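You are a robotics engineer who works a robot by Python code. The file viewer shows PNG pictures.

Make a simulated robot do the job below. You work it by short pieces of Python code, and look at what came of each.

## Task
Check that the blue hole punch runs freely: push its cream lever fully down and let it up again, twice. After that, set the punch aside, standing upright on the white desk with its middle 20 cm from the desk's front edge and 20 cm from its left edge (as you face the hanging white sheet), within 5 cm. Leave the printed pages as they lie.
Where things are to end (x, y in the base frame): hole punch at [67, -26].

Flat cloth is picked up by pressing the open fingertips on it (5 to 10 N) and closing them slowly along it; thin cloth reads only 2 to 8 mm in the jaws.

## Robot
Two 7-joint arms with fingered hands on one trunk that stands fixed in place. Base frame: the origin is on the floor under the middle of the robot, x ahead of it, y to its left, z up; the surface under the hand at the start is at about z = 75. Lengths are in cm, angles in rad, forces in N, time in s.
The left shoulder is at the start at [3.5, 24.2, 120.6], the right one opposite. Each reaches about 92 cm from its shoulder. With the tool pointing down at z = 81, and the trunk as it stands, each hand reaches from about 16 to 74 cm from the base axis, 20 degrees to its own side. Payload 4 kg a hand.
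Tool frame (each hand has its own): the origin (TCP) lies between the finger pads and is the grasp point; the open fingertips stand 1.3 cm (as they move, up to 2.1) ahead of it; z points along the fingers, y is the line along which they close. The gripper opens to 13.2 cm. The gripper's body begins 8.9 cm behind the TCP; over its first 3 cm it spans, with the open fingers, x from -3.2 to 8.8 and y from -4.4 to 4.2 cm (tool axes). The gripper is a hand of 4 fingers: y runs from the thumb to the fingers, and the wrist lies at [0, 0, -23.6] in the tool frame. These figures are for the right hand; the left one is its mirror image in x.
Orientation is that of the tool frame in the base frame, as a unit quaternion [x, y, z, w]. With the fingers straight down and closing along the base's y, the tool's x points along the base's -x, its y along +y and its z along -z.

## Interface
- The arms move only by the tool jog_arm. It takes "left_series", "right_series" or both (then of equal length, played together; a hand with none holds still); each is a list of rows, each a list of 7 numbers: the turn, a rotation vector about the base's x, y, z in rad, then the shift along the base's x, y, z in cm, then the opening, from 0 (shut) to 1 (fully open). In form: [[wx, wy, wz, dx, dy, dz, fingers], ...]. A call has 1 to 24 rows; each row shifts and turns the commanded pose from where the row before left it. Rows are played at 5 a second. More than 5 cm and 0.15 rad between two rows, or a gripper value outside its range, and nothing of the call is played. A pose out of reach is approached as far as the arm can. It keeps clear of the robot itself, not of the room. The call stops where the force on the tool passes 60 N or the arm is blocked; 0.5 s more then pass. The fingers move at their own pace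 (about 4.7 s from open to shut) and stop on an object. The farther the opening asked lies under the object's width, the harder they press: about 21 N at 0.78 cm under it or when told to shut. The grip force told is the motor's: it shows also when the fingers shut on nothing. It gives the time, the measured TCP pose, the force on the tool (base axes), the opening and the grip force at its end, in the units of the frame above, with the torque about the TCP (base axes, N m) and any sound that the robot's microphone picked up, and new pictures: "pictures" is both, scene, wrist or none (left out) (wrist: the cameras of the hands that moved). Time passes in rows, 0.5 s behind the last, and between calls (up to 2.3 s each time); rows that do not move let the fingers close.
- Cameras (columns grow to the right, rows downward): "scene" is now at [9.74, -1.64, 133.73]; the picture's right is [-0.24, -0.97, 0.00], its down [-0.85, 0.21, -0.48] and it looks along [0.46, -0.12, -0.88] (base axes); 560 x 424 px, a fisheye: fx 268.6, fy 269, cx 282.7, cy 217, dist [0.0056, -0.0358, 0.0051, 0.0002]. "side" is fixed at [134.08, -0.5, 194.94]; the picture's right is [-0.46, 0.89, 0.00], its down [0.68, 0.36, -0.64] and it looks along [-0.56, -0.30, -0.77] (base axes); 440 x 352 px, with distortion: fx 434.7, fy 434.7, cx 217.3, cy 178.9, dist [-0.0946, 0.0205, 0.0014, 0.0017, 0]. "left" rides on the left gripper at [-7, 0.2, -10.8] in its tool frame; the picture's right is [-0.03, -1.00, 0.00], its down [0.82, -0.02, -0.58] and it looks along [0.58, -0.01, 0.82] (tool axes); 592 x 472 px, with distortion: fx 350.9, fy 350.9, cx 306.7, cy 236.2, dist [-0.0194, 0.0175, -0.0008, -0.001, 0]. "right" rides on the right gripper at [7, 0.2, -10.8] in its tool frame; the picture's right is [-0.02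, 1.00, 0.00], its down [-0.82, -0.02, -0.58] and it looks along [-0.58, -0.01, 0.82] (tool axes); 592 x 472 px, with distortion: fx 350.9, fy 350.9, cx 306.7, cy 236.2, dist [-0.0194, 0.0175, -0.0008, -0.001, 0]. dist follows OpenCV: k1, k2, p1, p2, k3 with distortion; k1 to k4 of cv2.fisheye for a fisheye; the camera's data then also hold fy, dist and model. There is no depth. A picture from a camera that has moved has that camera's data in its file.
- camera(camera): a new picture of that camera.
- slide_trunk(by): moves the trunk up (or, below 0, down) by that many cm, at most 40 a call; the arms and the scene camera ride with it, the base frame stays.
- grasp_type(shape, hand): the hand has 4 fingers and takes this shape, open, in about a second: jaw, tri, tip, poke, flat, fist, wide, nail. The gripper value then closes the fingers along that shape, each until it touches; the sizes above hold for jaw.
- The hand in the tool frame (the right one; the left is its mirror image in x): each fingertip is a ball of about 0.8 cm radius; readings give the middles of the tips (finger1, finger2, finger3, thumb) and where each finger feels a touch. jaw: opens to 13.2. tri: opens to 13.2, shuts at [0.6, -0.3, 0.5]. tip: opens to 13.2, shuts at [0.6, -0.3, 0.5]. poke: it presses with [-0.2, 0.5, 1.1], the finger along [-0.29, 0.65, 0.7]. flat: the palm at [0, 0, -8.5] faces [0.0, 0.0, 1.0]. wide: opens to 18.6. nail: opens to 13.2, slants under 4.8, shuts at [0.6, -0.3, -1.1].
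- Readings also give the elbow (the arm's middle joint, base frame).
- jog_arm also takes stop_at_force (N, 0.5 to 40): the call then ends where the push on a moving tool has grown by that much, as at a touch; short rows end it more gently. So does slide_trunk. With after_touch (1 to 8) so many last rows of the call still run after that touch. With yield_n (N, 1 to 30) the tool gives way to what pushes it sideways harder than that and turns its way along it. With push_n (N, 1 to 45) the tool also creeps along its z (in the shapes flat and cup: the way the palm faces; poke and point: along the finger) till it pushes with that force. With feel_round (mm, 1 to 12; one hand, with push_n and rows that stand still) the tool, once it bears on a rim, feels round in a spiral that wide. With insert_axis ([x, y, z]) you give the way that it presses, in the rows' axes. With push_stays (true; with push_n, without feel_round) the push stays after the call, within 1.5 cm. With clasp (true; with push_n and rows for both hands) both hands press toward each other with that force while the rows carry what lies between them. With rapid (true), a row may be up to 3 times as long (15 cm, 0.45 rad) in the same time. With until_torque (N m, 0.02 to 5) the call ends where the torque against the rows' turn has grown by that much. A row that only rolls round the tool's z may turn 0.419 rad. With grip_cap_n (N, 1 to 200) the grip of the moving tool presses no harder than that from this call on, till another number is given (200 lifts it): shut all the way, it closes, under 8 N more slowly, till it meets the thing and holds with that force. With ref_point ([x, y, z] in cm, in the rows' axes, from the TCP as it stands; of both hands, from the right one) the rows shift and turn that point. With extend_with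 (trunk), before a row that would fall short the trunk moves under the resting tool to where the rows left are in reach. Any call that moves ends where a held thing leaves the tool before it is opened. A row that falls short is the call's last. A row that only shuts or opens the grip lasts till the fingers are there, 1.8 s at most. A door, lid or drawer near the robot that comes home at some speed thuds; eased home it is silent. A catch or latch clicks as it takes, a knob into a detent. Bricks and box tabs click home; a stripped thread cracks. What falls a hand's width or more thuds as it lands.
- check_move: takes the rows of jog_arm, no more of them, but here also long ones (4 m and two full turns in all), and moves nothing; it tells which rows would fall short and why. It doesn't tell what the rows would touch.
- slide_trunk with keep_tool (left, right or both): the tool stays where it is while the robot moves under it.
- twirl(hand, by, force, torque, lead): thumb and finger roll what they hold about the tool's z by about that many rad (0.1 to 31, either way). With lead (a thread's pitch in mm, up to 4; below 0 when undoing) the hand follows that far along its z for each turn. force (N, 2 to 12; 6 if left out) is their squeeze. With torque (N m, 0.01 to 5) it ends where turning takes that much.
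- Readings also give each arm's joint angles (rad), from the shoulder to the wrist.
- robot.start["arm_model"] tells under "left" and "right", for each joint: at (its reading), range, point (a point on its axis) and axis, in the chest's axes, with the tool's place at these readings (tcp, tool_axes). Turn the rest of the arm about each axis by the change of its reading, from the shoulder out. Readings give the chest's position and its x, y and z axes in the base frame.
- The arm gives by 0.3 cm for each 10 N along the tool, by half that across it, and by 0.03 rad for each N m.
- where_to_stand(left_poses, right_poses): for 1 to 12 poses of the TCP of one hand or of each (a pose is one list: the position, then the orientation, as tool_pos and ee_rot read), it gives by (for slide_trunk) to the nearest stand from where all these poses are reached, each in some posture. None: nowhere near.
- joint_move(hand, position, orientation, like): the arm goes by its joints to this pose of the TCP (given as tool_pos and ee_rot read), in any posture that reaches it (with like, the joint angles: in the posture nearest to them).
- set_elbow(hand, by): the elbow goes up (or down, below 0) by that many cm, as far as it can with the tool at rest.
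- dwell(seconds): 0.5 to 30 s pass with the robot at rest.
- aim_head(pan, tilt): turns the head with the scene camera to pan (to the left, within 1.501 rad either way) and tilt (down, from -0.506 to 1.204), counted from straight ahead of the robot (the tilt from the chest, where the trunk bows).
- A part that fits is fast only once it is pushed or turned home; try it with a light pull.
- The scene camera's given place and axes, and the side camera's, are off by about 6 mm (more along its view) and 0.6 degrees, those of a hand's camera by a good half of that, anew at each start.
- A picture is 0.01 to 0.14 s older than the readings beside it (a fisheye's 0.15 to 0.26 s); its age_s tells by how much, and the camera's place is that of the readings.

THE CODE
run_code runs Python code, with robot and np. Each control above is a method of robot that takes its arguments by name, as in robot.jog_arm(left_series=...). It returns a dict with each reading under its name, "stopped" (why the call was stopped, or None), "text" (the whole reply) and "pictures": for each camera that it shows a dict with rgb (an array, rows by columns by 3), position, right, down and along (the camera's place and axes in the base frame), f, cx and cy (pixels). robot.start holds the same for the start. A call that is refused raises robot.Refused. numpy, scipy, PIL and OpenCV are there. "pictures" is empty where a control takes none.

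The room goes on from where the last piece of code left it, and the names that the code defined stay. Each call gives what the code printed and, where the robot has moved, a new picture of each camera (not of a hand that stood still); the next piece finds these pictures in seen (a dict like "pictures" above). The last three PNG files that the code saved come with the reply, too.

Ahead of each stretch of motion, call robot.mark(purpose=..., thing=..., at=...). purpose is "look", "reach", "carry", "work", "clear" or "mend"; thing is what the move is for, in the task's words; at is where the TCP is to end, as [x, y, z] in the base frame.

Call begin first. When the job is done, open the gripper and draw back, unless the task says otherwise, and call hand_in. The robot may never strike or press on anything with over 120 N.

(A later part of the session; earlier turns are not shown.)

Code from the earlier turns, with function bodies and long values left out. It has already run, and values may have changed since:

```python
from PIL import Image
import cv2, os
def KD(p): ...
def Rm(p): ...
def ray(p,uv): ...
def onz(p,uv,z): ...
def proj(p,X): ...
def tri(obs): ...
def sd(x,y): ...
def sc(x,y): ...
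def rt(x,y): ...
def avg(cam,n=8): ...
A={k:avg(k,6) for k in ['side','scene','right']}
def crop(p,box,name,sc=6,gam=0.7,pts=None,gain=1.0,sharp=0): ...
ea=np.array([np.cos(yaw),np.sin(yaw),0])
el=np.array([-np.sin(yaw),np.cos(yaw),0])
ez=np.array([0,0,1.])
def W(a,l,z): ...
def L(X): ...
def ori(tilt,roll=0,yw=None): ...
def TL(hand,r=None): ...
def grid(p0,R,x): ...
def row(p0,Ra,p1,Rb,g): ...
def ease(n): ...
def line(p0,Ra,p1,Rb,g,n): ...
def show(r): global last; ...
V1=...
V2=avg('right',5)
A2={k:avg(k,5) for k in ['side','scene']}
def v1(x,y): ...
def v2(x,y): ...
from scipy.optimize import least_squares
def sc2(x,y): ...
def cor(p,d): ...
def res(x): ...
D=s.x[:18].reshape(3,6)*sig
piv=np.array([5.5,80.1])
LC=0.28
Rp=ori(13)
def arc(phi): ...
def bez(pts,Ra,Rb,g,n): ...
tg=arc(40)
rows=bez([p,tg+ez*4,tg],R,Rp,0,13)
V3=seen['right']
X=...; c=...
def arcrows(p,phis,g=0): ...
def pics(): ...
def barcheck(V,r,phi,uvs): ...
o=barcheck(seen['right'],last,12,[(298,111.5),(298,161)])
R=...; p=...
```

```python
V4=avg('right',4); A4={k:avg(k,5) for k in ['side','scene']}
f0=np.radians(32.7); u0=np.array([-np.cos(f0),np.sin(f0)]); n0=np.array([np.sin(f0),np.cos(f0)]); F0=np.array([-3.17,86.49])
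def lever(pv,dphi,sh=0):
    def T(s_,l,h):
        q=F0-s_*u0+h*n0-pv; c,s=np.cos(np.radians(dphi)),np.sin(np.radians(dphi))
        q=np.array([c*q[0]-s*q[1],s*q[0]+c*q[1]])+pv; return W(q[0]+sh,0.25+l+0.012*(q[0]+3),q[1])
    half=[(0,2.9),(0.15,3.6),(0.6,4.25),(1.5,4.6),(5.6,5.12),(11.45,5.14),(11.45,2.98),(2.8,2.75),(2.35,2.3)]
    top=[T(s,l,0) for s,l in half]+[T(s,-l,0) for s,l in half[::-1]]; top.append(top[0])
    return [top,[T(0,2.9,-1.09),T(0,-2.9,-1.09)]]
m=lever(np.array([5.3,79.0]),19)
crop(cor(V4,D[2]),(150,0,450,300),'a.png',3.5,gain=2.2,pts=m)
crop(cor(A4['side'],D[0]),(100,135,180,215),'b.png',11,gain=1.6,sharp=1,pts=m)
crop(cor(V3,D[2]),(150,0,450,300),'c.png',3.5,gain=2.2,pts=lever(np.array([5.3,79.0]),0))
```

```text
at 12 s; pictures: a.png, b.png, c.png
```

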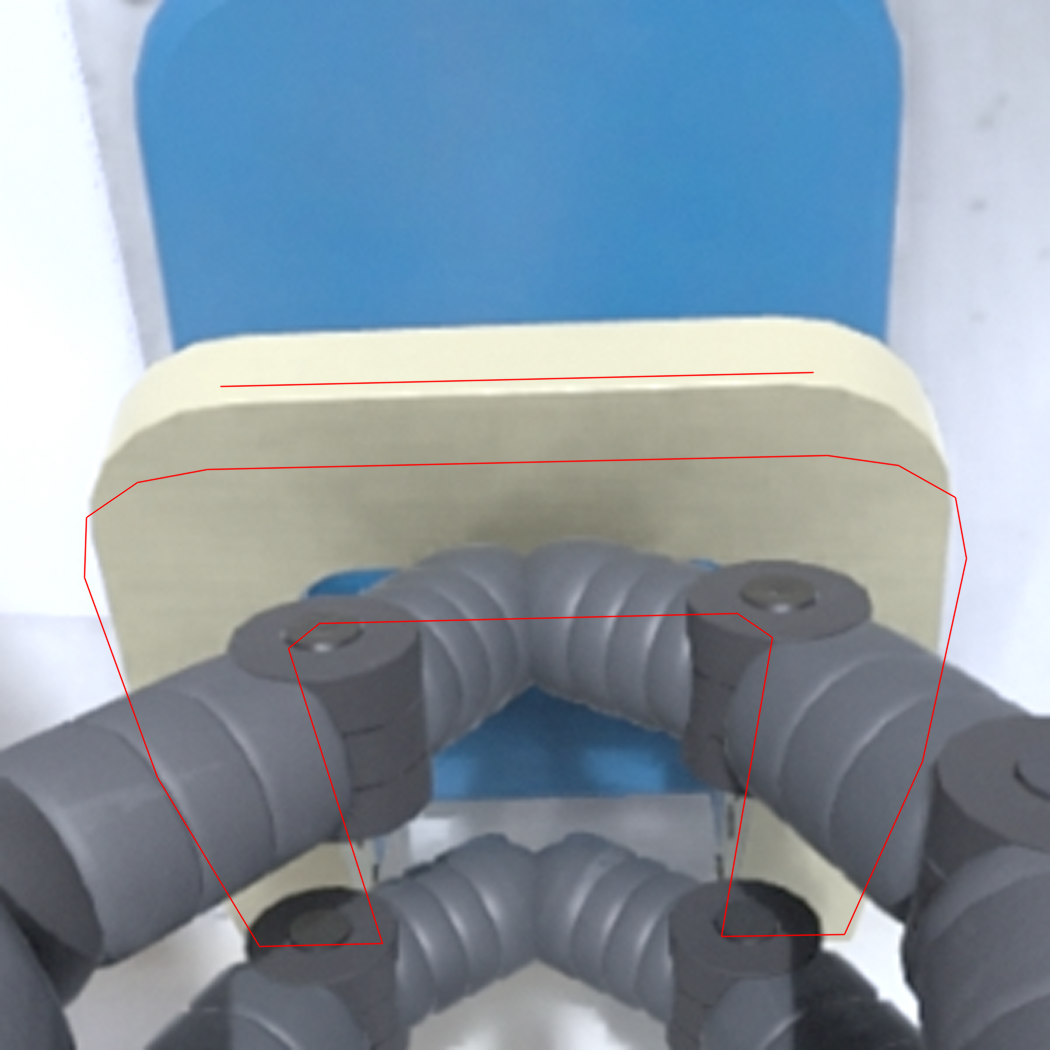

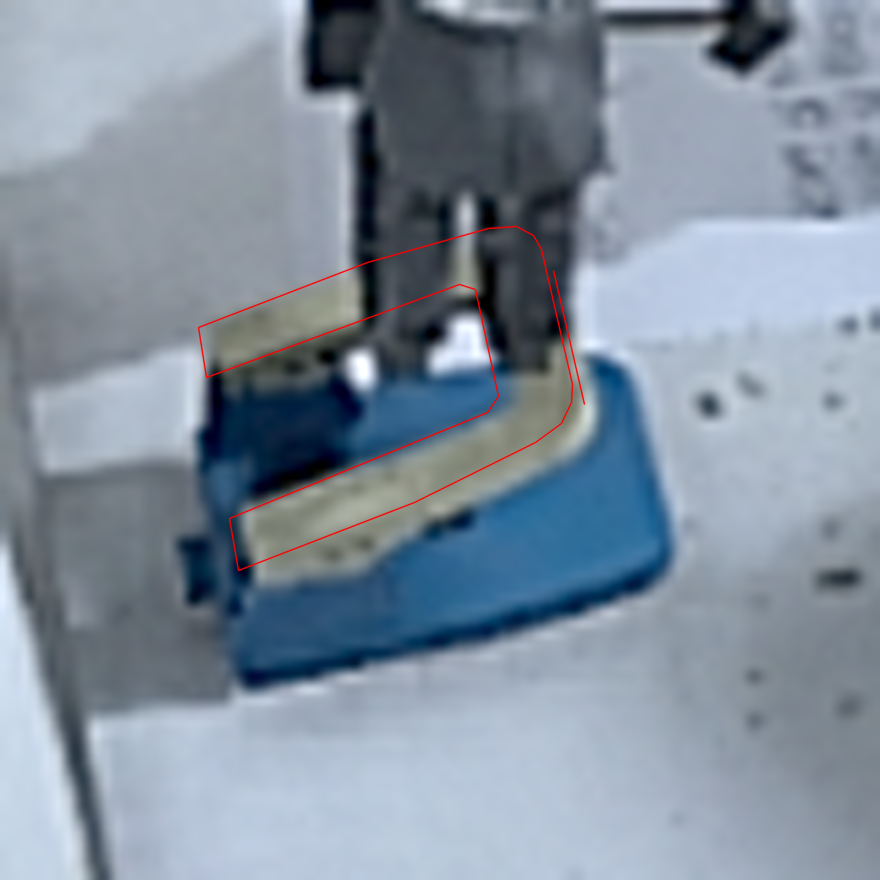

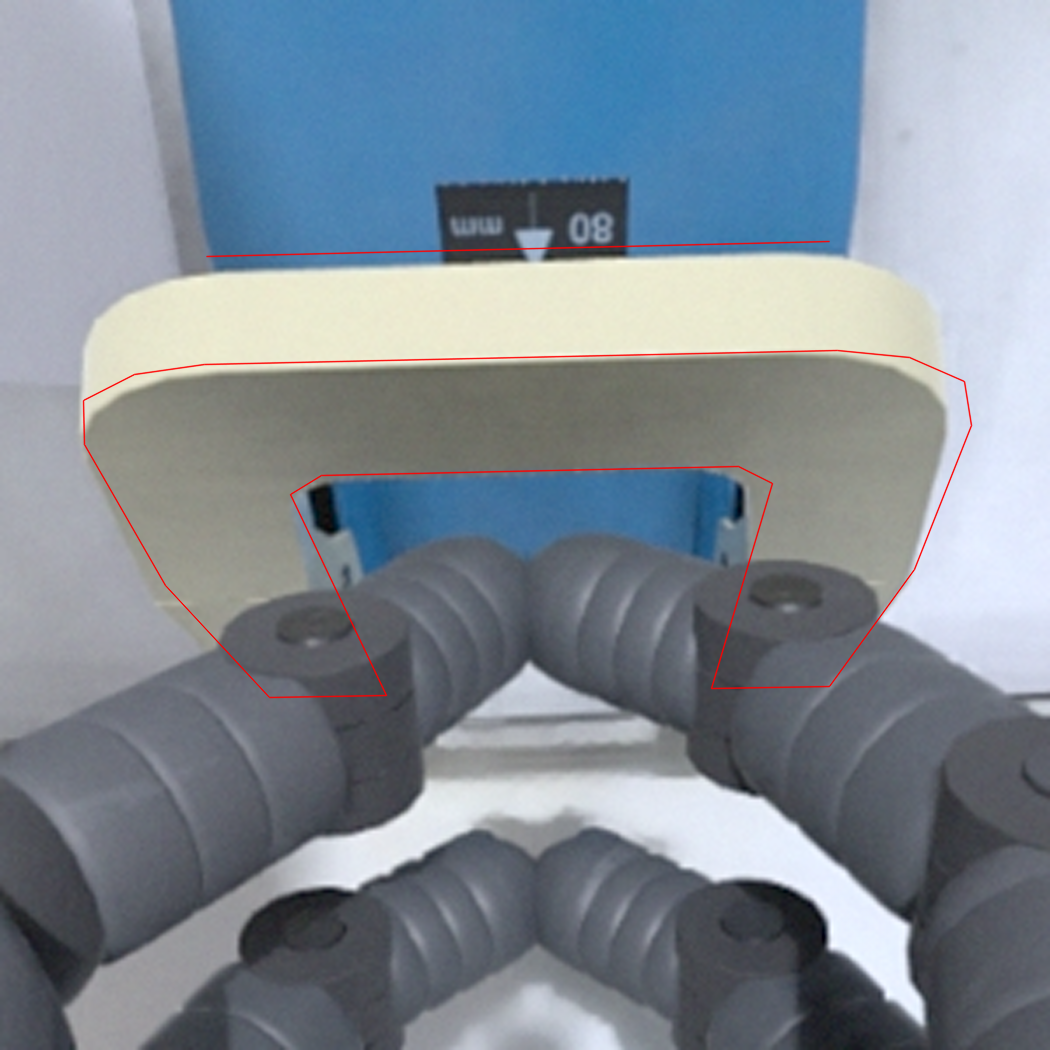

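```python
def v4(x,y): return (150+(x+.5)/3.5-.5,(y+.5)/3.5-.5)
# base shift from side camera
def shift(p1,p2,box):
    g=lambda p:(lambda im:(im[...,2]-im[...,0])/(im.sum(-1)+10))(p['rgb'][box[1]:box[3],box[0]:box[2]].astype(np.float32))
    a,b=g(p1),g(p2); w=np.eye(2,3,dtype=np.float32)
    cc,w=cv2.findTransformECC(a,b,w,cv2.MOTION_TRANSLATION,(3,100,1e-6),None,1); return cc,w[:,2]
print(shift(A2['side'],A4['side'],(146,180,166,196)))
print('base front V2',L(onz(cor(V2,D[2]),v2(470,251),76.1)),'V4 back edge',L(onz(cor(V4,D[2]),v4(560,796),76.1)),'V1 back edge',L(onz(cor(V1,D[2]),v1(470,738),76.1)))
# lever points from V3 on the known top plane
def ontop(V,uv):
    o,d=ray(cor(V,D[2]),uv); n=n0[0]*ea+n0[1]*ez; X=L(o+d*((W(F0[0],0,F0[1])-o)@n)/(d@n)); return X
P3={'ft':ontop(V3,v4(520,361)),'in':ontop(V3,v4(530,474)),'cr':ontop(V3,v4(87,440)),'cl':ontop(V3,v4(946,412)),'rr':np.array([6.45,-4.76,80.32]),'rl':np.array([6.43,5.53,80.26])}
print(P3)
O4={'ft':v4(520,394),'in':v4(530,565),'cr':v4(90,512),'cl':v4(951,488),'rl':v4(853,941)}
def res(x):
    out=[]; c,s=np.cos(np.radians(x[2])),np.sin(np.radians(x[2]))
    def T(q):
        d=q[[0,2]]-x[:2]; d=np.array([c*d[0]-s*d[1],s*d[0]+c*d[1]])+x[:2]; return W(d[0],q[1],d[1])
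    for k,uv in O4.items():
        e=proj(cor(V4,D[2]),T(P3[k]))[0]-uv
        out+= [e[1]] if k in('ft','in') else ([e[0],e[1]/4] if k[0]=='c' else list(e))
    out+=list((proj(cor(A4['side'],D[0]),T(P3['rr']))[0]-(100+208/11-.5,135+328/11-.5))*2)
    if len(x)>3: return T
    return np.array(out)
s=least_squares(res,[5.3,79,20]); print(s.x,s.fun); T=res(np.r_[s.x,0])
print(L(T(P3['ft'])),L(T(P3['in'])))
```

```text
(0.9934251144247294, array([ 1.06, -0.21], dtype=float32))
base front V2 [-6.82  0.23 76.1 ] V4 back edge [ 7.09  0.57 76.1 ] V1 back edge [ 7.36  0.31 76.1 ]
{'ft': array([-3.1 ,  0.25, 86.45]), 'in': array([-1.12,  0.27, 85.17]), 'cr': array([-1.99, -4.27, 85.73]), 'cl': array([-2.15,  4.52, 85.83]), 'rr': array([ 6.45, -4.76, 80.32]), 'rl': array([ 6.43,  5.53, 80.26])}
[ 4.39 78.74 23.66] [-0.85  1.69 -1.36 -0.17 -2.23 -0.87 -0.24 -0.82 -0.26 -1.82]
[-5.57  0.25 82.79] [-3.24  0.27 82.42]
at 12 s; pictures: none, as the robot has not moved
```

```python
m=lever(np.array([4.39,78.74]),23.66); m0=lever(np.array([4.39,78.74]),0)
p,R=TL('right',last); tp=[[t] for t in p+R.apply(last['right_fingertips'])]
crop(cor(A2['scene'],D[1]),(445,60,505,125),'a0.png',11,gain=1.2,sharp=1,pts=m0)
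crop(cor(A4['scene'],D[1]),(445,60,505,125),'a1.png',11,gain=1.2,sharp=1,pts=m+tp)
crop(cor(A2['side'],D[0]),(108,145,168,205),'b0.png',11,gain=1.6,sharp=1,pts=m0)
crop(cor(A4['side'],D[0]),(108,145,168,205),'b1.png',11,gain=1.6,sharp=1,pts=m+tp)
def join(a,b,o):
    Image.fromarray(np.hstack([np.array(Image.open(a)),np.array(Image.open(b))])).save(o); os.remove(a); os.remove(b)
join('a0.png','a1.png','a.png'); join('b0.png','b1.png','b.png')
print([k for k in last if 'right' in k])
```

```text
['right_tool_pos', 'right_ee_rot', 'right_wrist_force', 'right_moment', 'right_grip_width', 'right_grasp_force', 'right_shape', 'right_fingertips', 'right_joint angles', 'right_elbow', "right joints allow a turn about the tool's z of"]
at 12 s; pictures: a.png, b.png
```

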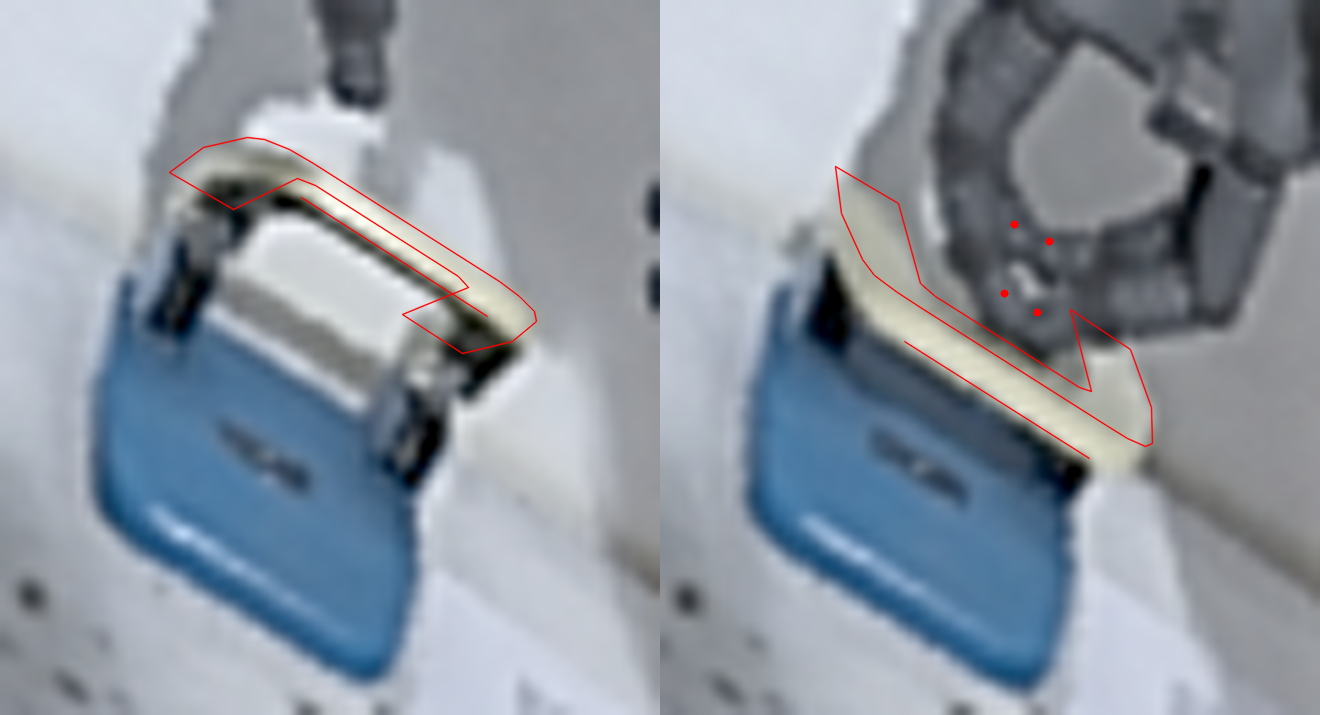

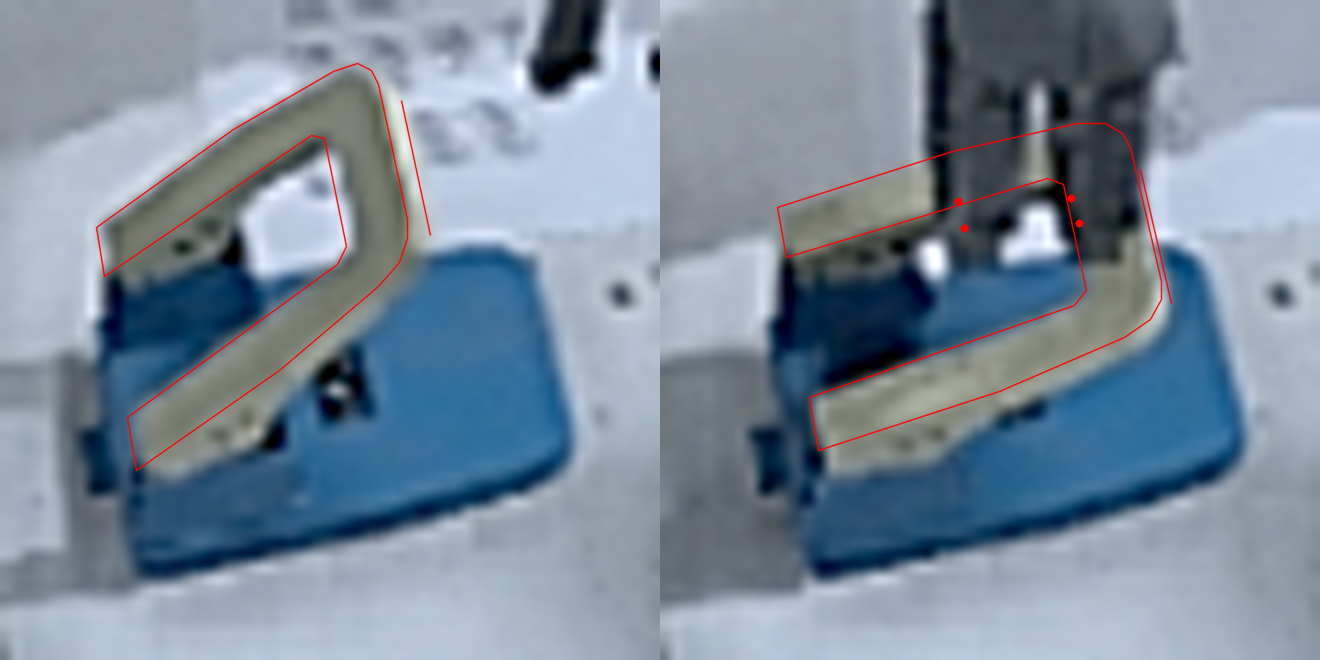

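```python
def lr(da,dz,g=0,dl=0): return [0,0,0]+[float(x) for x in da*ea+dl*el+dz*ez]+[g]
rows=[lr(d,-0.25) for d in [-0.2,-0.18,-0.14,-0.1,-0.07,-0.05,-0.03,-0.02,-0.01,0,0,0,0,0.01,0.02,0.03]]
r=robot.jog_arm(right_series=rows,stop_at_force=13); show(r); print(r['text']); pics()
```

```text
t 14.8 stopped stopped in row 10 (right hand): the force on the tool changed by as much as was asked; the commanded pose now lies on the row's line, as far along as the tool got | tcp [ 59.35 -68.63  83.33] loc [-2.5   0.35 83.33] tilt 12.9
 F(a,l,z) [-0.21  0.06  5.6 ] M [0.14, 0.06, 0.01] grip 0.02 20.5
 tips loc [[-4.22, 0.92, 82.51], [-0.72, 0.9, 83.3], [-0.7, -0.17, 83.39], [-4.15, -0.11, 82.54]]
 tips [[1.86, 0.57, 0.42], [-1.73, 0.55, 0.43], [-1.77, -0.52, 0.34], [1.78, -0.46, 0.4]] q [1.503, 1.091, -0.792, 0.97, -2.114, 1.714, 2.117] elbow [25.72, -54.78, 97.19]
clock: 14.8
left_tool_pos: [54.15, -5.65, 87.14]
left_ee_rot: [0.0, 1.0, -0.001, -0.002]
left_wrist_force: [-0.8, -0.3, -1.1]
left_moment: [0.0, -0.01, 0.0]
left_grip_width: 13.19
left_grasp_force: 0.0
left_shape: jaw
left_fingertips: [[-1.77, 7.42, 0.44], [1.87, 7.37, 0.58], [1.81, -7.39, 0.5], [-1.8, -7.43, 0.55]]
left_joint angles: [1.859, 0.084, -1.346, 1.395, -1.548, 1.808, -0.25]
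left_elbow: [43.17, 24.25, 103.26]
right_tool_pos: [59.35, -68.63, 83.33]
right_ee_rot: [0.396, 0.912, -0.044, 0.103]
right_wrist_force: [-0.1, 0.2, 5.6]
right_moment: [0.14, 0.06, 0.01]
right_grip_width: 0.02
right_grasp_force: 20.5
right_shape: jaw
right_fingertips: [[1.86, 0.57, 0.42], [-1.73, 0.55, 0.43], [-1.77, -0.52, 0.34], [1.78, -0.46, 0.4]]
right_joint angles: [1.503, 1.091, -0.792, 0.97, -2.114, 1.714, 2.117]
right_elbow: [25.72, -54.78, 97.19]
right joints allow a turn about the tool's z of: [0.873, -5.061]
trunk travel left (down, up): [-23.4, 52.2]
chest position: [5.89, 0.09, 100.64]
chest axes: [[0.9742, -0.0001, -0.2258], [0.0, 1.0, -0.0004], [0.2258, 0.0004, 0.9742]]
head pan, tilt: [-0.244, 1.073]
heard: thud
stopped in row 10 (right hand): the force on the tool changed by as much as was asked; the commanded pose now lies on the row's line, as far along as the tool got
at 15 s; pictures: scene, right, side, a.png, b.png
```

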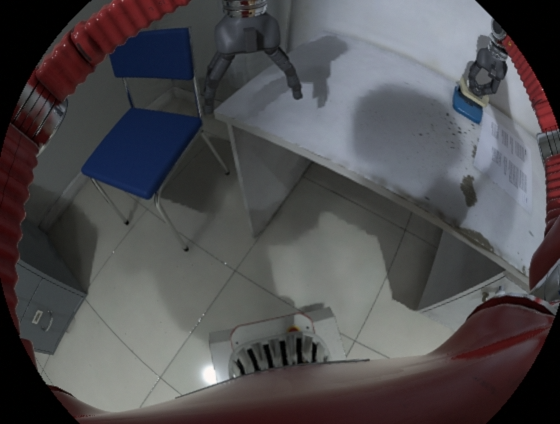

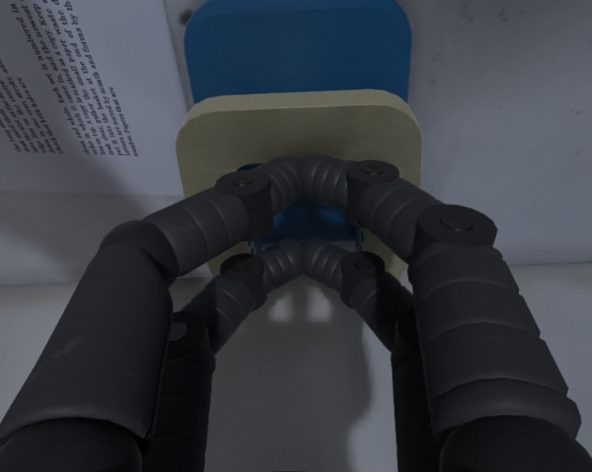

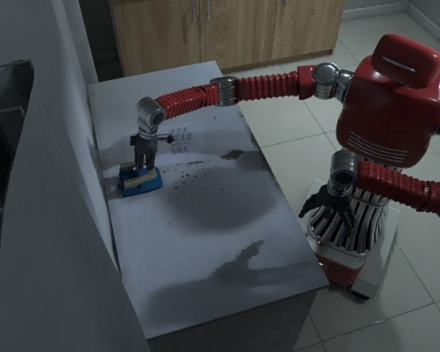

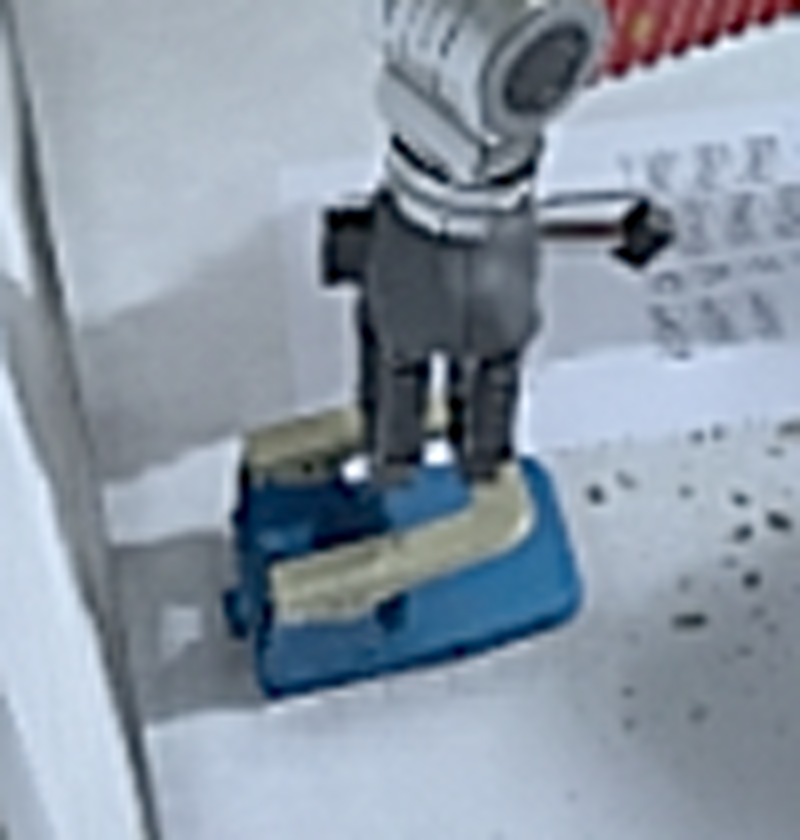

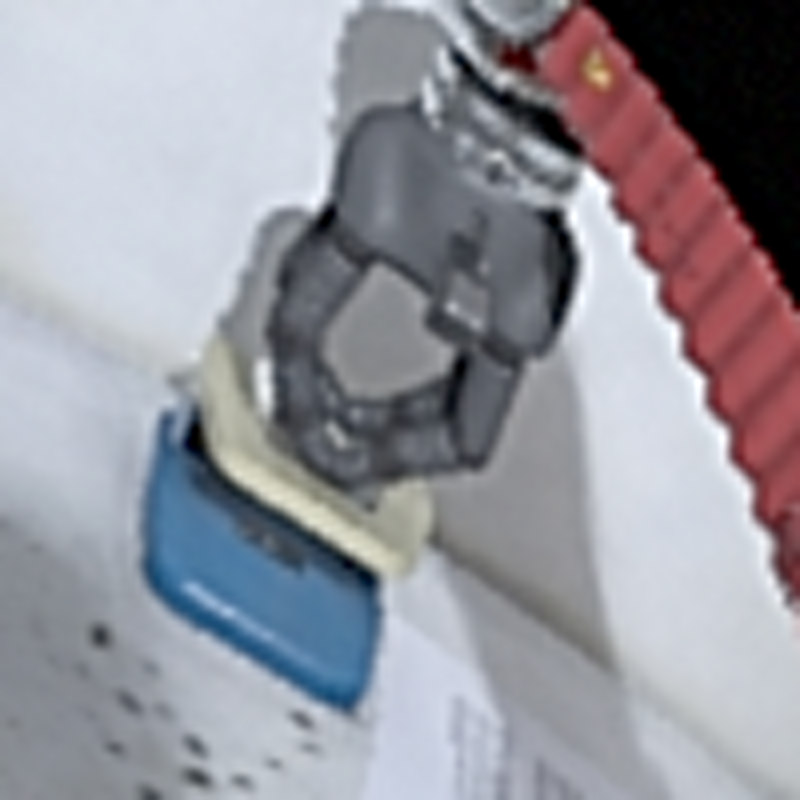

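```python
V5=avg('right',4); A5={k:avg(k,5) for k in ['side','scene']}; r5=last
print(shift(A2['side'],A5['side'],(144,182,168,198)),shift(A4['side'],A5['side'],(144,182,168,198)))
print('px per cm along a',proj(A['side'],W(-7,4,76))-proj(A['side'],W(-6,4,76)))
crop(cor(V5,D[2]),(150,0,450,300),'a.png',3.5,gain=2.2,pts=lever(np.array([4.55,79.5]),31,-0.85))
crop(cor(A5['side'],D[0]),(108,145,168,205),'b0.png',11,gain=1.6,sharp=1,pts=lever(np.array([4.55,79.5]),31,-0.85))
crop(cor(A5['scene'],D[1]),(445,65,505,125),'b1.png',11,gain=1.2,sharp=1,pts=lever(np.array([4.55,79.5]),31,-0.85)); join('b0.png','b1.png','b.png')
```

```text
(0.9955835529599483, array([ 2.56, -0.59], dtype=float32)) (0.9789148285293553, array([ 1.44, -0.29], dtype=float32))
px per cm along a [[ 2.8  -0.59]]
at 15 s; pictures: a.png, b.png
```

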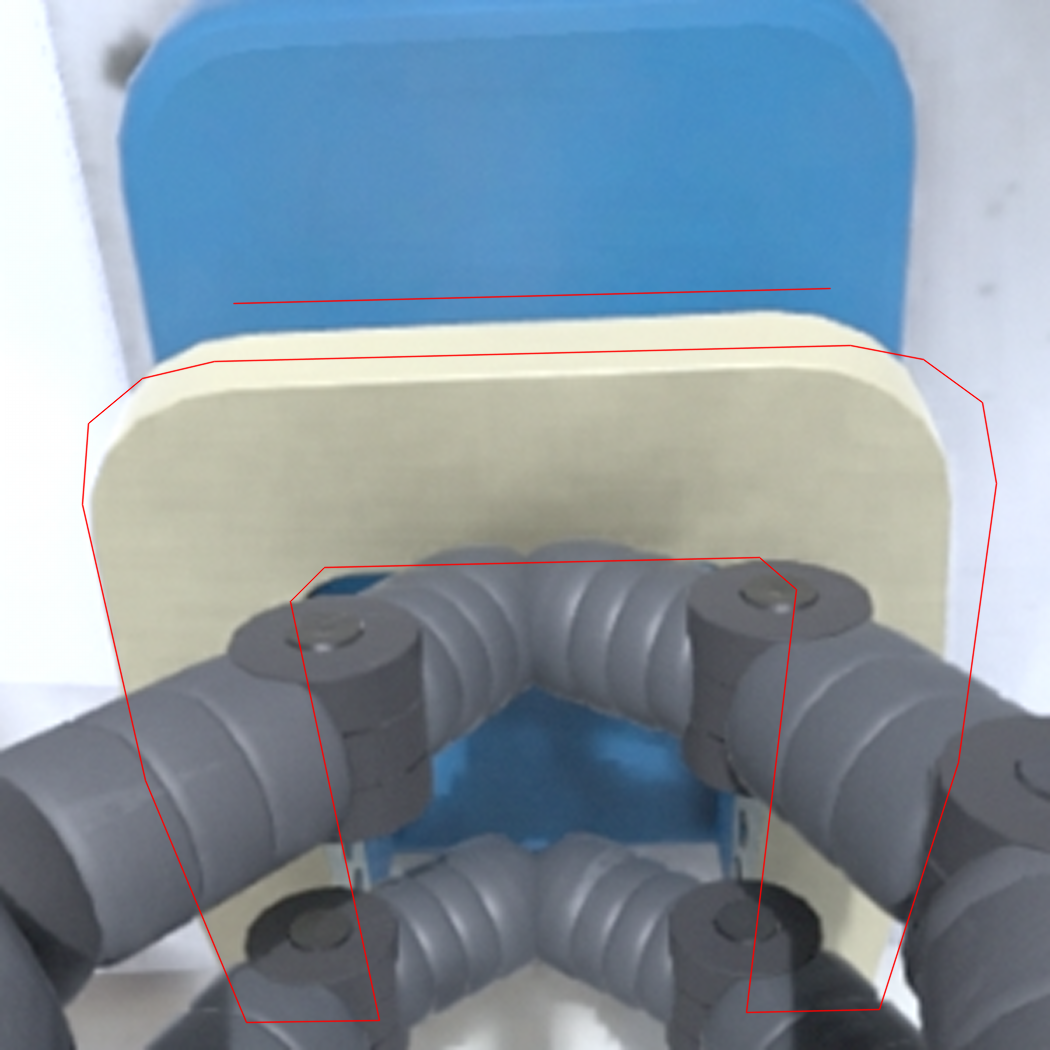

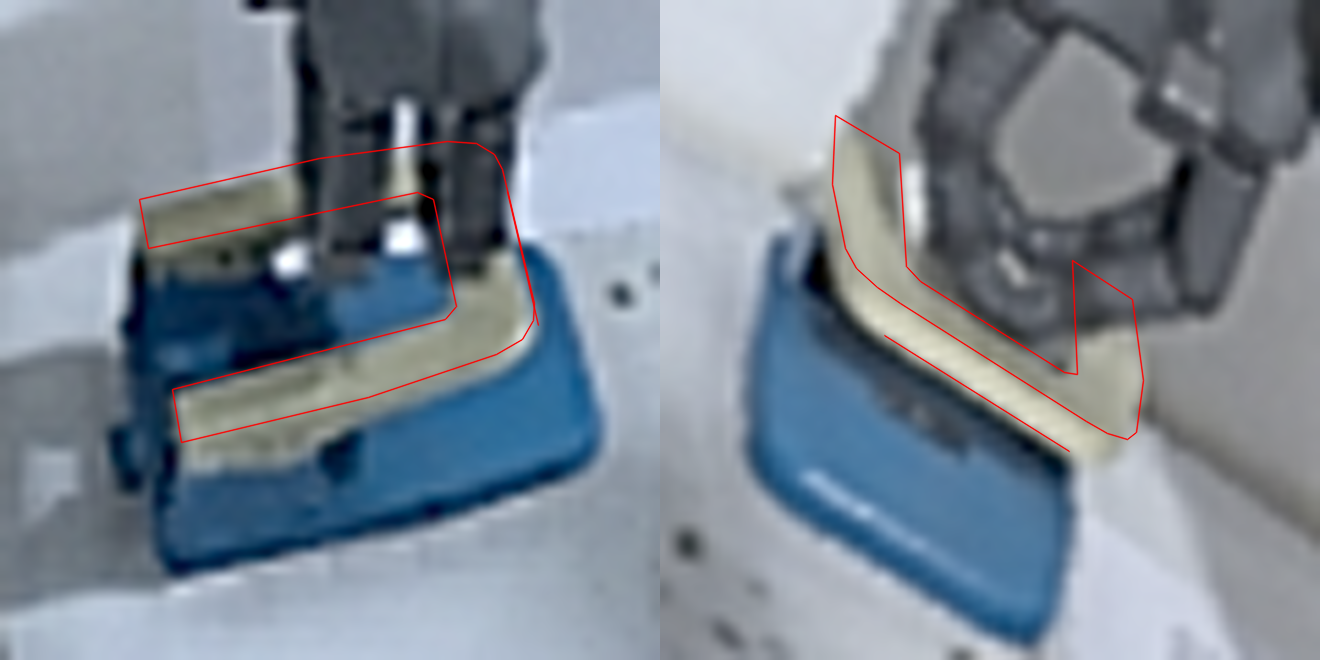

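```python
piv=np.array([3.8,80.0]); LC=0.3
def arc2(phi,s0):
    f=np.radians(phi); s_=s0-1.0*np.radians(max(0,32.7-phi))
    c=piv+s_*np.array([-np.cos(f),np.sin(f)])+2.28*np.array([np.sin(f),np.cos(f)])
    return W(c[0],LC,c[1])-Rp.apply([1.82,0,0.41])
def path(X,g=0): return [[0,0,0]+[float(x) for x in d]+[g] for d in np.diff(np.array(X),axis=0)]
p,R=TL('right',last); print(L(p),L(arc2(1.7,8.59)))
X=[p]+[arc2(f,8.59) for f in np.linspace(4,33,9)]+[arc2(36,8.9),arc2(38,9.2),arc2(39,9.35)]
robot.mark(purpose='work',thing='cream lever of the hole punch',at=[float(x) for x in X[-1]])
r=robot.jog_arm(right_series=path(X)); show(r); print(r['text'].split('head pan')[-1])
V6=avg('right',4); A6={k:avg(k,5) for k in ['side']}
sh=shift(A2['side'],A6['side'],(144,182,168,198)); print(sh); sh=-sh[1][0]/2.8
crop(cor(V6,D[2]),(150,0,450,300),'a.png',3.5,gain=2.2,pts=lever(piv,0,sh))
crop(cor(A6['side'],D[0]),(108,145,168,205),'b.png',11,gain=1.6,sharp=1,pts=lever(piv,0,sh))
```

```text
[-2.5   0.35 83.33] [-2.5   0.3  83.33]
t 17.4 stopped None | tcp [ 60.72 -70.3   88.21] loc [-0.35  0.21 88.21] tilt 12.9
 F(a,l,z) [ 0.92 -0.04  0.8 ] M [-0.02, -0.02, -0.02] grip 0.02 21.2
 tips loc [[-2.07, 0.78, 87.38], [1.44, 0.76, 88.18], [1.45, -0.31, 88.27], [-1.99, -0.25, 87.42]]
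 tips [[1.86, 0.57, 0.42], [-1.73, 0.55, 0.43], [-1.77, -0.52, 0.34], [1.78, -0.46, 0.4]] q [1.716, 0.984, -0.836, 0.728, -2.225, 1.752, 1.977] elbow [29.43, -52.41, 100.5]
, tilt: [-0.244, 1.073]
(0.9962430981950614, array([ 2.72, -0.57], dtype=float32))
at 17 s; pictures: scene, right, side, a.png, b.png
```

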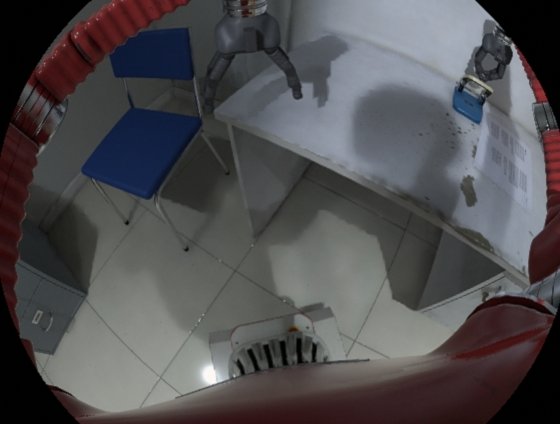

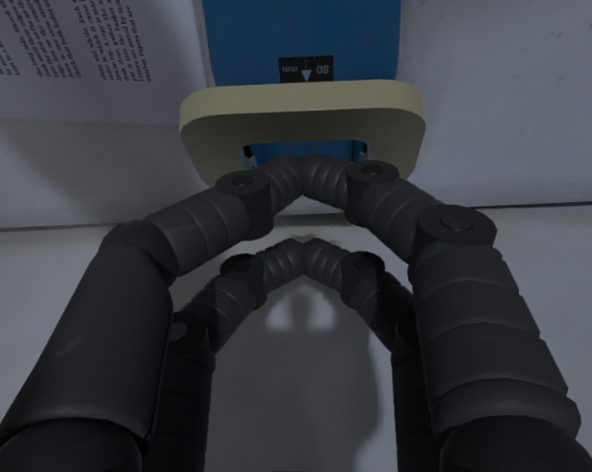

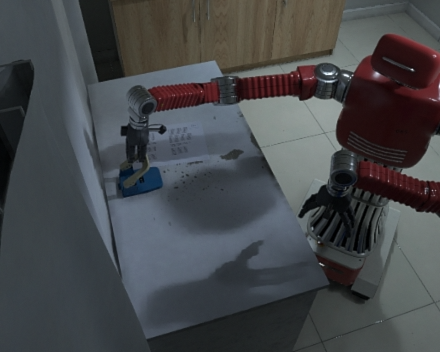

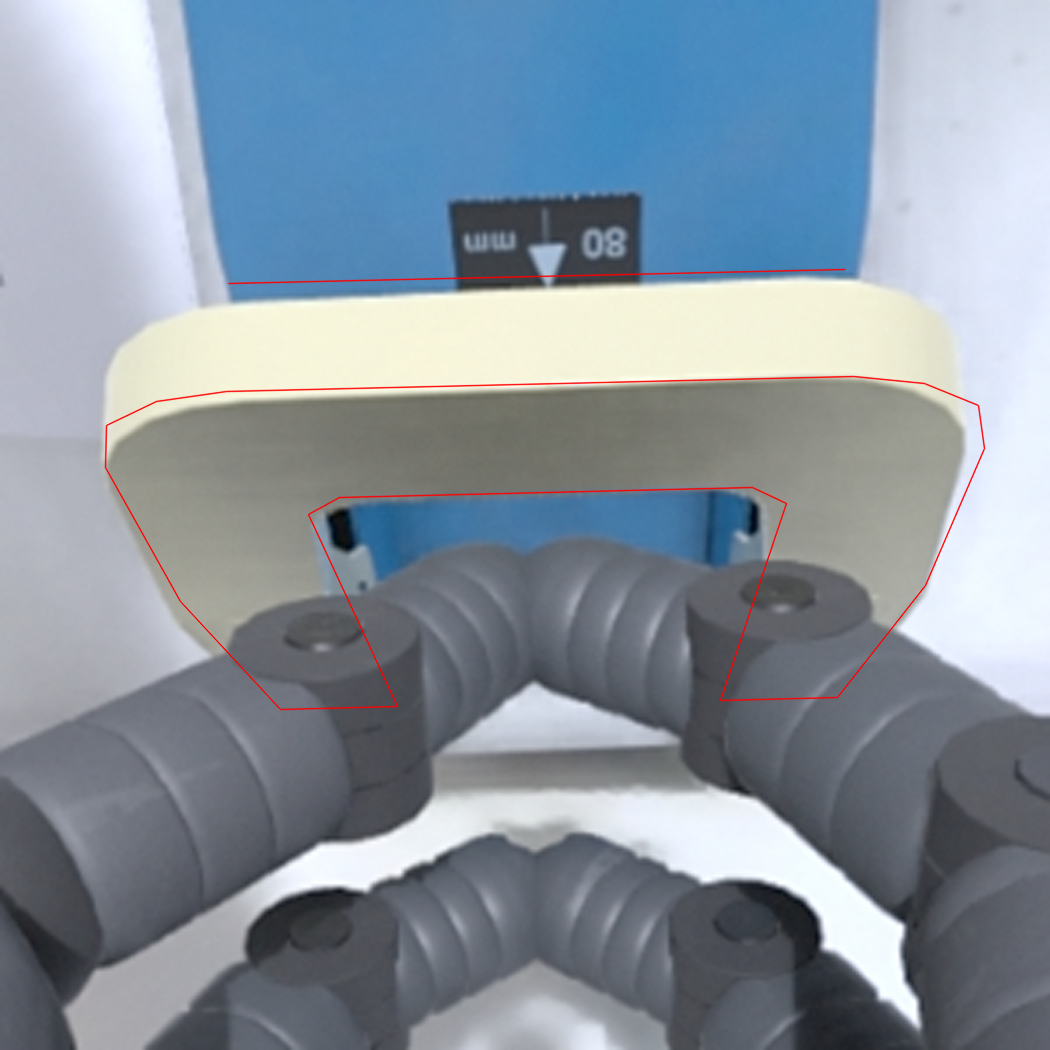

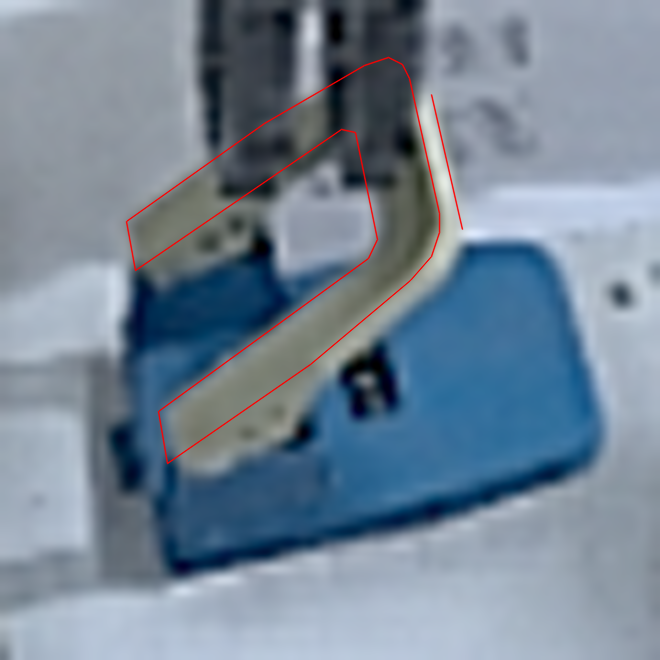

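```python
p,R=TL('right',last); piv=np.array([3.75,80.0])
X=[p]+[arc2(f,9.35) for f in list(np.linspace(36,6,11))+[3.5,1.5,0,-1.2,-2.4,-3.6,-4.6,-5.4]]
print(L(X[-1]))
robot.mark(purpose='work',thing='cream lever of the hole punch',at=[float(x) for x in arc2(0,9.35)])
r=robot.jog_arm(right_series=path(X),stop_at_force=40); show(r); print(r['text'].split('head pan')[-1]); cmd=X[-1]
V7=avg('right',4); A7={k:avg(k,5) for k in ['side','scene']}
sh=shift(A2['side'],A7['side'],(144,182,168,198)); print(sh); sh=-sh[1][0]/2.8
m=lever(np.array([4.72,80]),32.7,sh)
crop(cor(V7,D[2]),(150,0,450,300),'a.png',3.5,gain=2.2,pts=m)
crop(cor(A7['side'],D[0]),(108,145,168,205),'b0.png',11,gain=1.6,sharp=1,pts=m)
crop(cor(A7['scene'],D[1]),(445,65,505,125),'b1.png',11,gain=1.2,sharp=1,pts=m); join('b0.png','b1.png','b.png')
```

```text
[-3.43  0.3  82.26]
t 21.5 stopped None | tcp [ 58.45 -67.87  83.24] loc [-3.67  0.21 83.24] tilt 13.1
 F(a,l,z) [ 5.61 -0.58 16.5 ] M [0.17, 0.16, 0.01] grip 0.02 21.0
 tips loc [[-5.39, 0.78, 82.41], [-1.89, 0.76, 83.21], [-1.87, -0.31, 83.31], [-5.32, -0.25, 82.45]]
 tips [[1.86, 0.57, 0.42], [-1.73, 0.55, 0.43], [-1.77, -0.52, 0.34], [1.78, -0.46, 0.4]] q [1.457, 1.127, -0.78, 1.056, -2.082, 1.716, 2.166] elbow [24.57, -55.12, 96.64]
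, tilt: [-0.244, 1.073]
heard: thud
(0.9975104418670602, array([ 4.23, -0.98], dtype=float32))
at 22 s; pictures: scene, right, side, a.png, b.png
```

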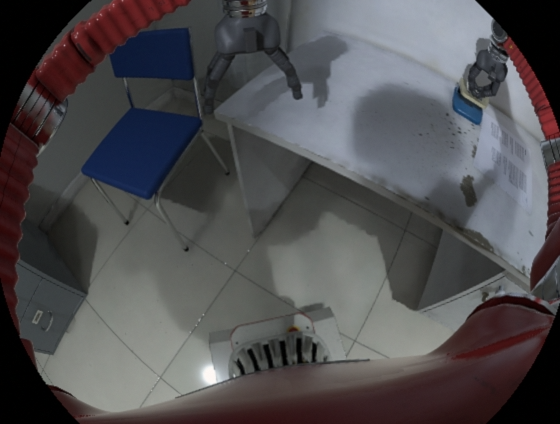

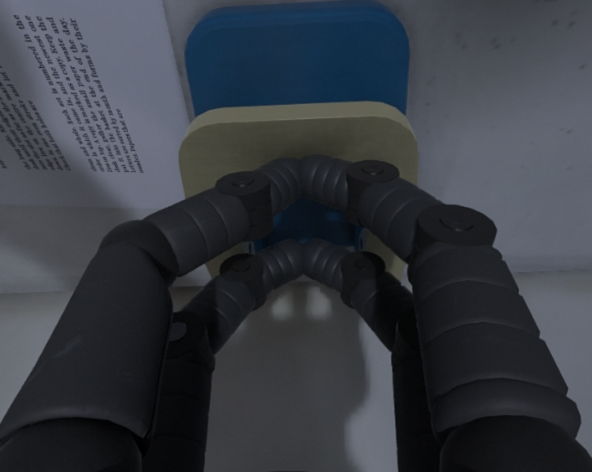

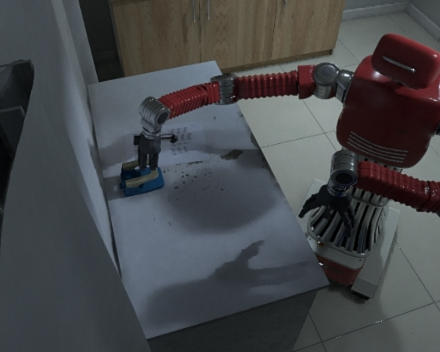

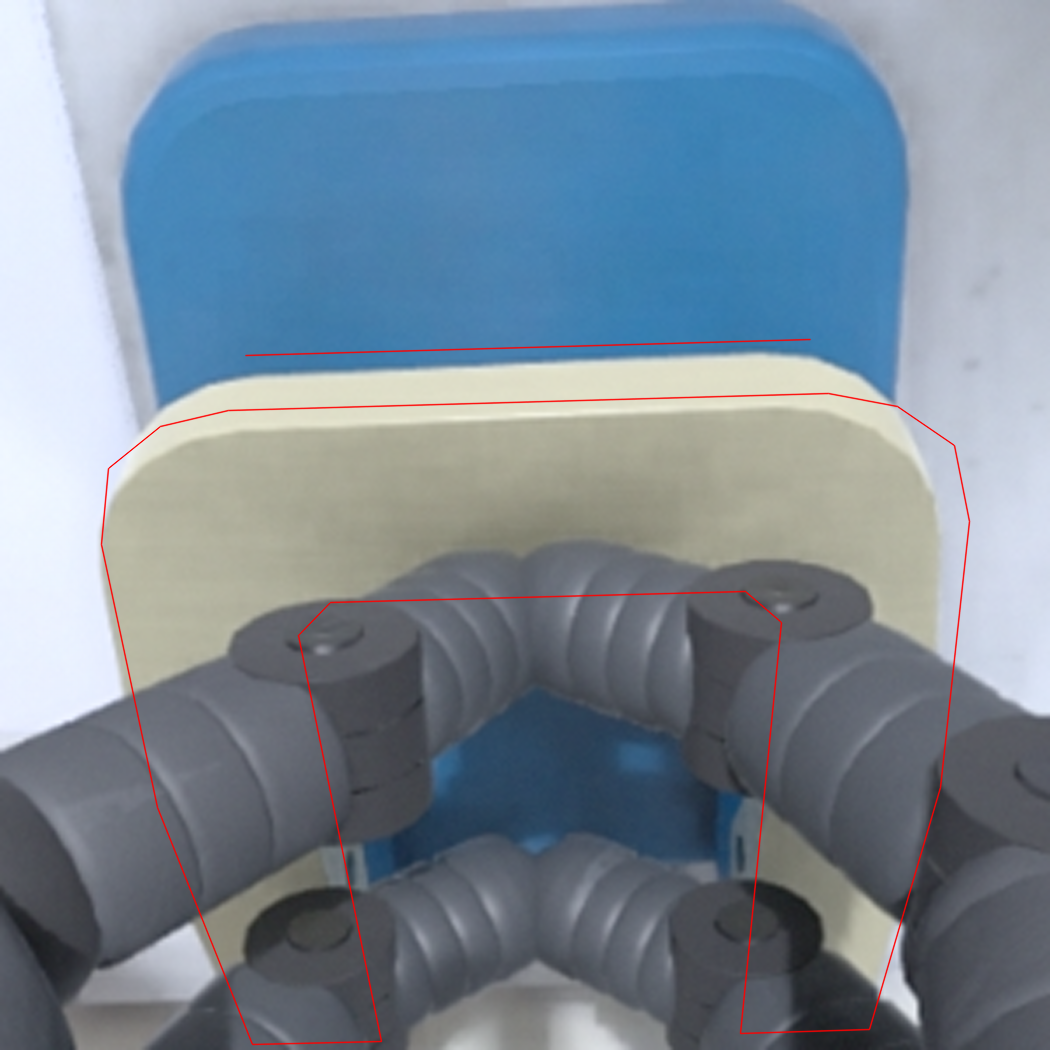

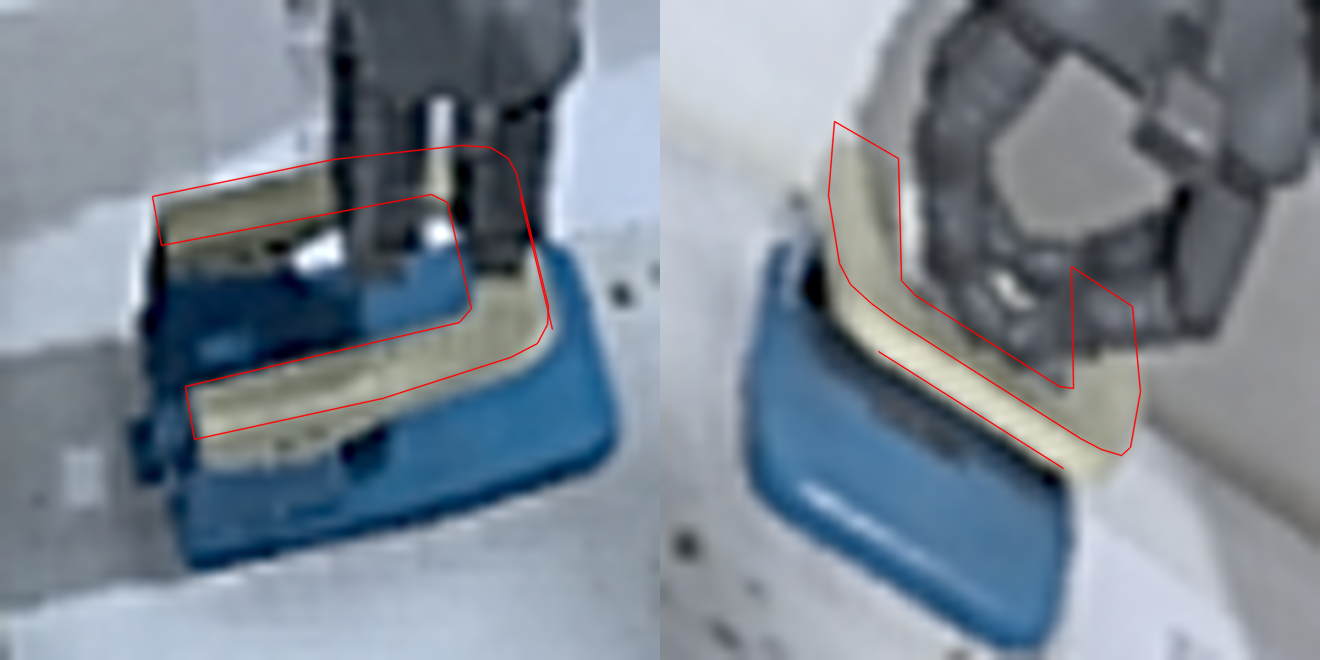

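```python
rows=[lr(0.07,-0.22) for i in range(4)]
r=robot.jog_arm(right_series=rows,stop_at_force=28); show(r); print(r['text'].split('head pan')[-1]); cmd=cmd+0.28*ea-0.88*ez
V8=avg('right',4); A8={k:avg(k,5) for k in ['side','scene']}
sh=shift(A2['side'],A8['side'],(144,182,168,198)); print(sh); sh=-sh[1][0]/2.8
crop(cor(A7['side'],D[0]),(108,145,168,205),'b0.png',11,gain=1.6,sharp=1,pts=m)
crop(cor(A8['side'],D[0]),(108,145,168,205),'b1.png',11,gain=1.6,sharp=1,pts=m); join('b0.png','b1.png','b.png')
```

```text
t 22.6 stopped None | tcp [ 58.47 -67.89  83.2 ] loc [-3.64  0.21 83.2 ] tilt 12.5
 F(a,l,z) [-4.05 -1.42 32.1 ] M [0.43, 0.53, 0.08] grip 0.02 21.3
 tips loc [[-5.37, 0.78, 82.39], [-1.86, 0.77, 83.16], [-1.84, -0.31, 83.25], [-5.29, -0.25, 82.42]]
 tips [[1.86, 0.57, 0.42], [-1.73, 0.55, 0.43], [-1.77, -0.52, 0.34], [1.78, -0.46, 0.4]] q [1.466, 1.114, -0.782, 1.025, -2.084, 1.716, 2.149] elbow [24.98, -54.88, 96.78]
, tilt: [-0.244, 1.073]
(0.9968991804966869, array([ 4.26, -0.98], dtype=float32))
at 23 s; pictures: scene, side, b.png
```

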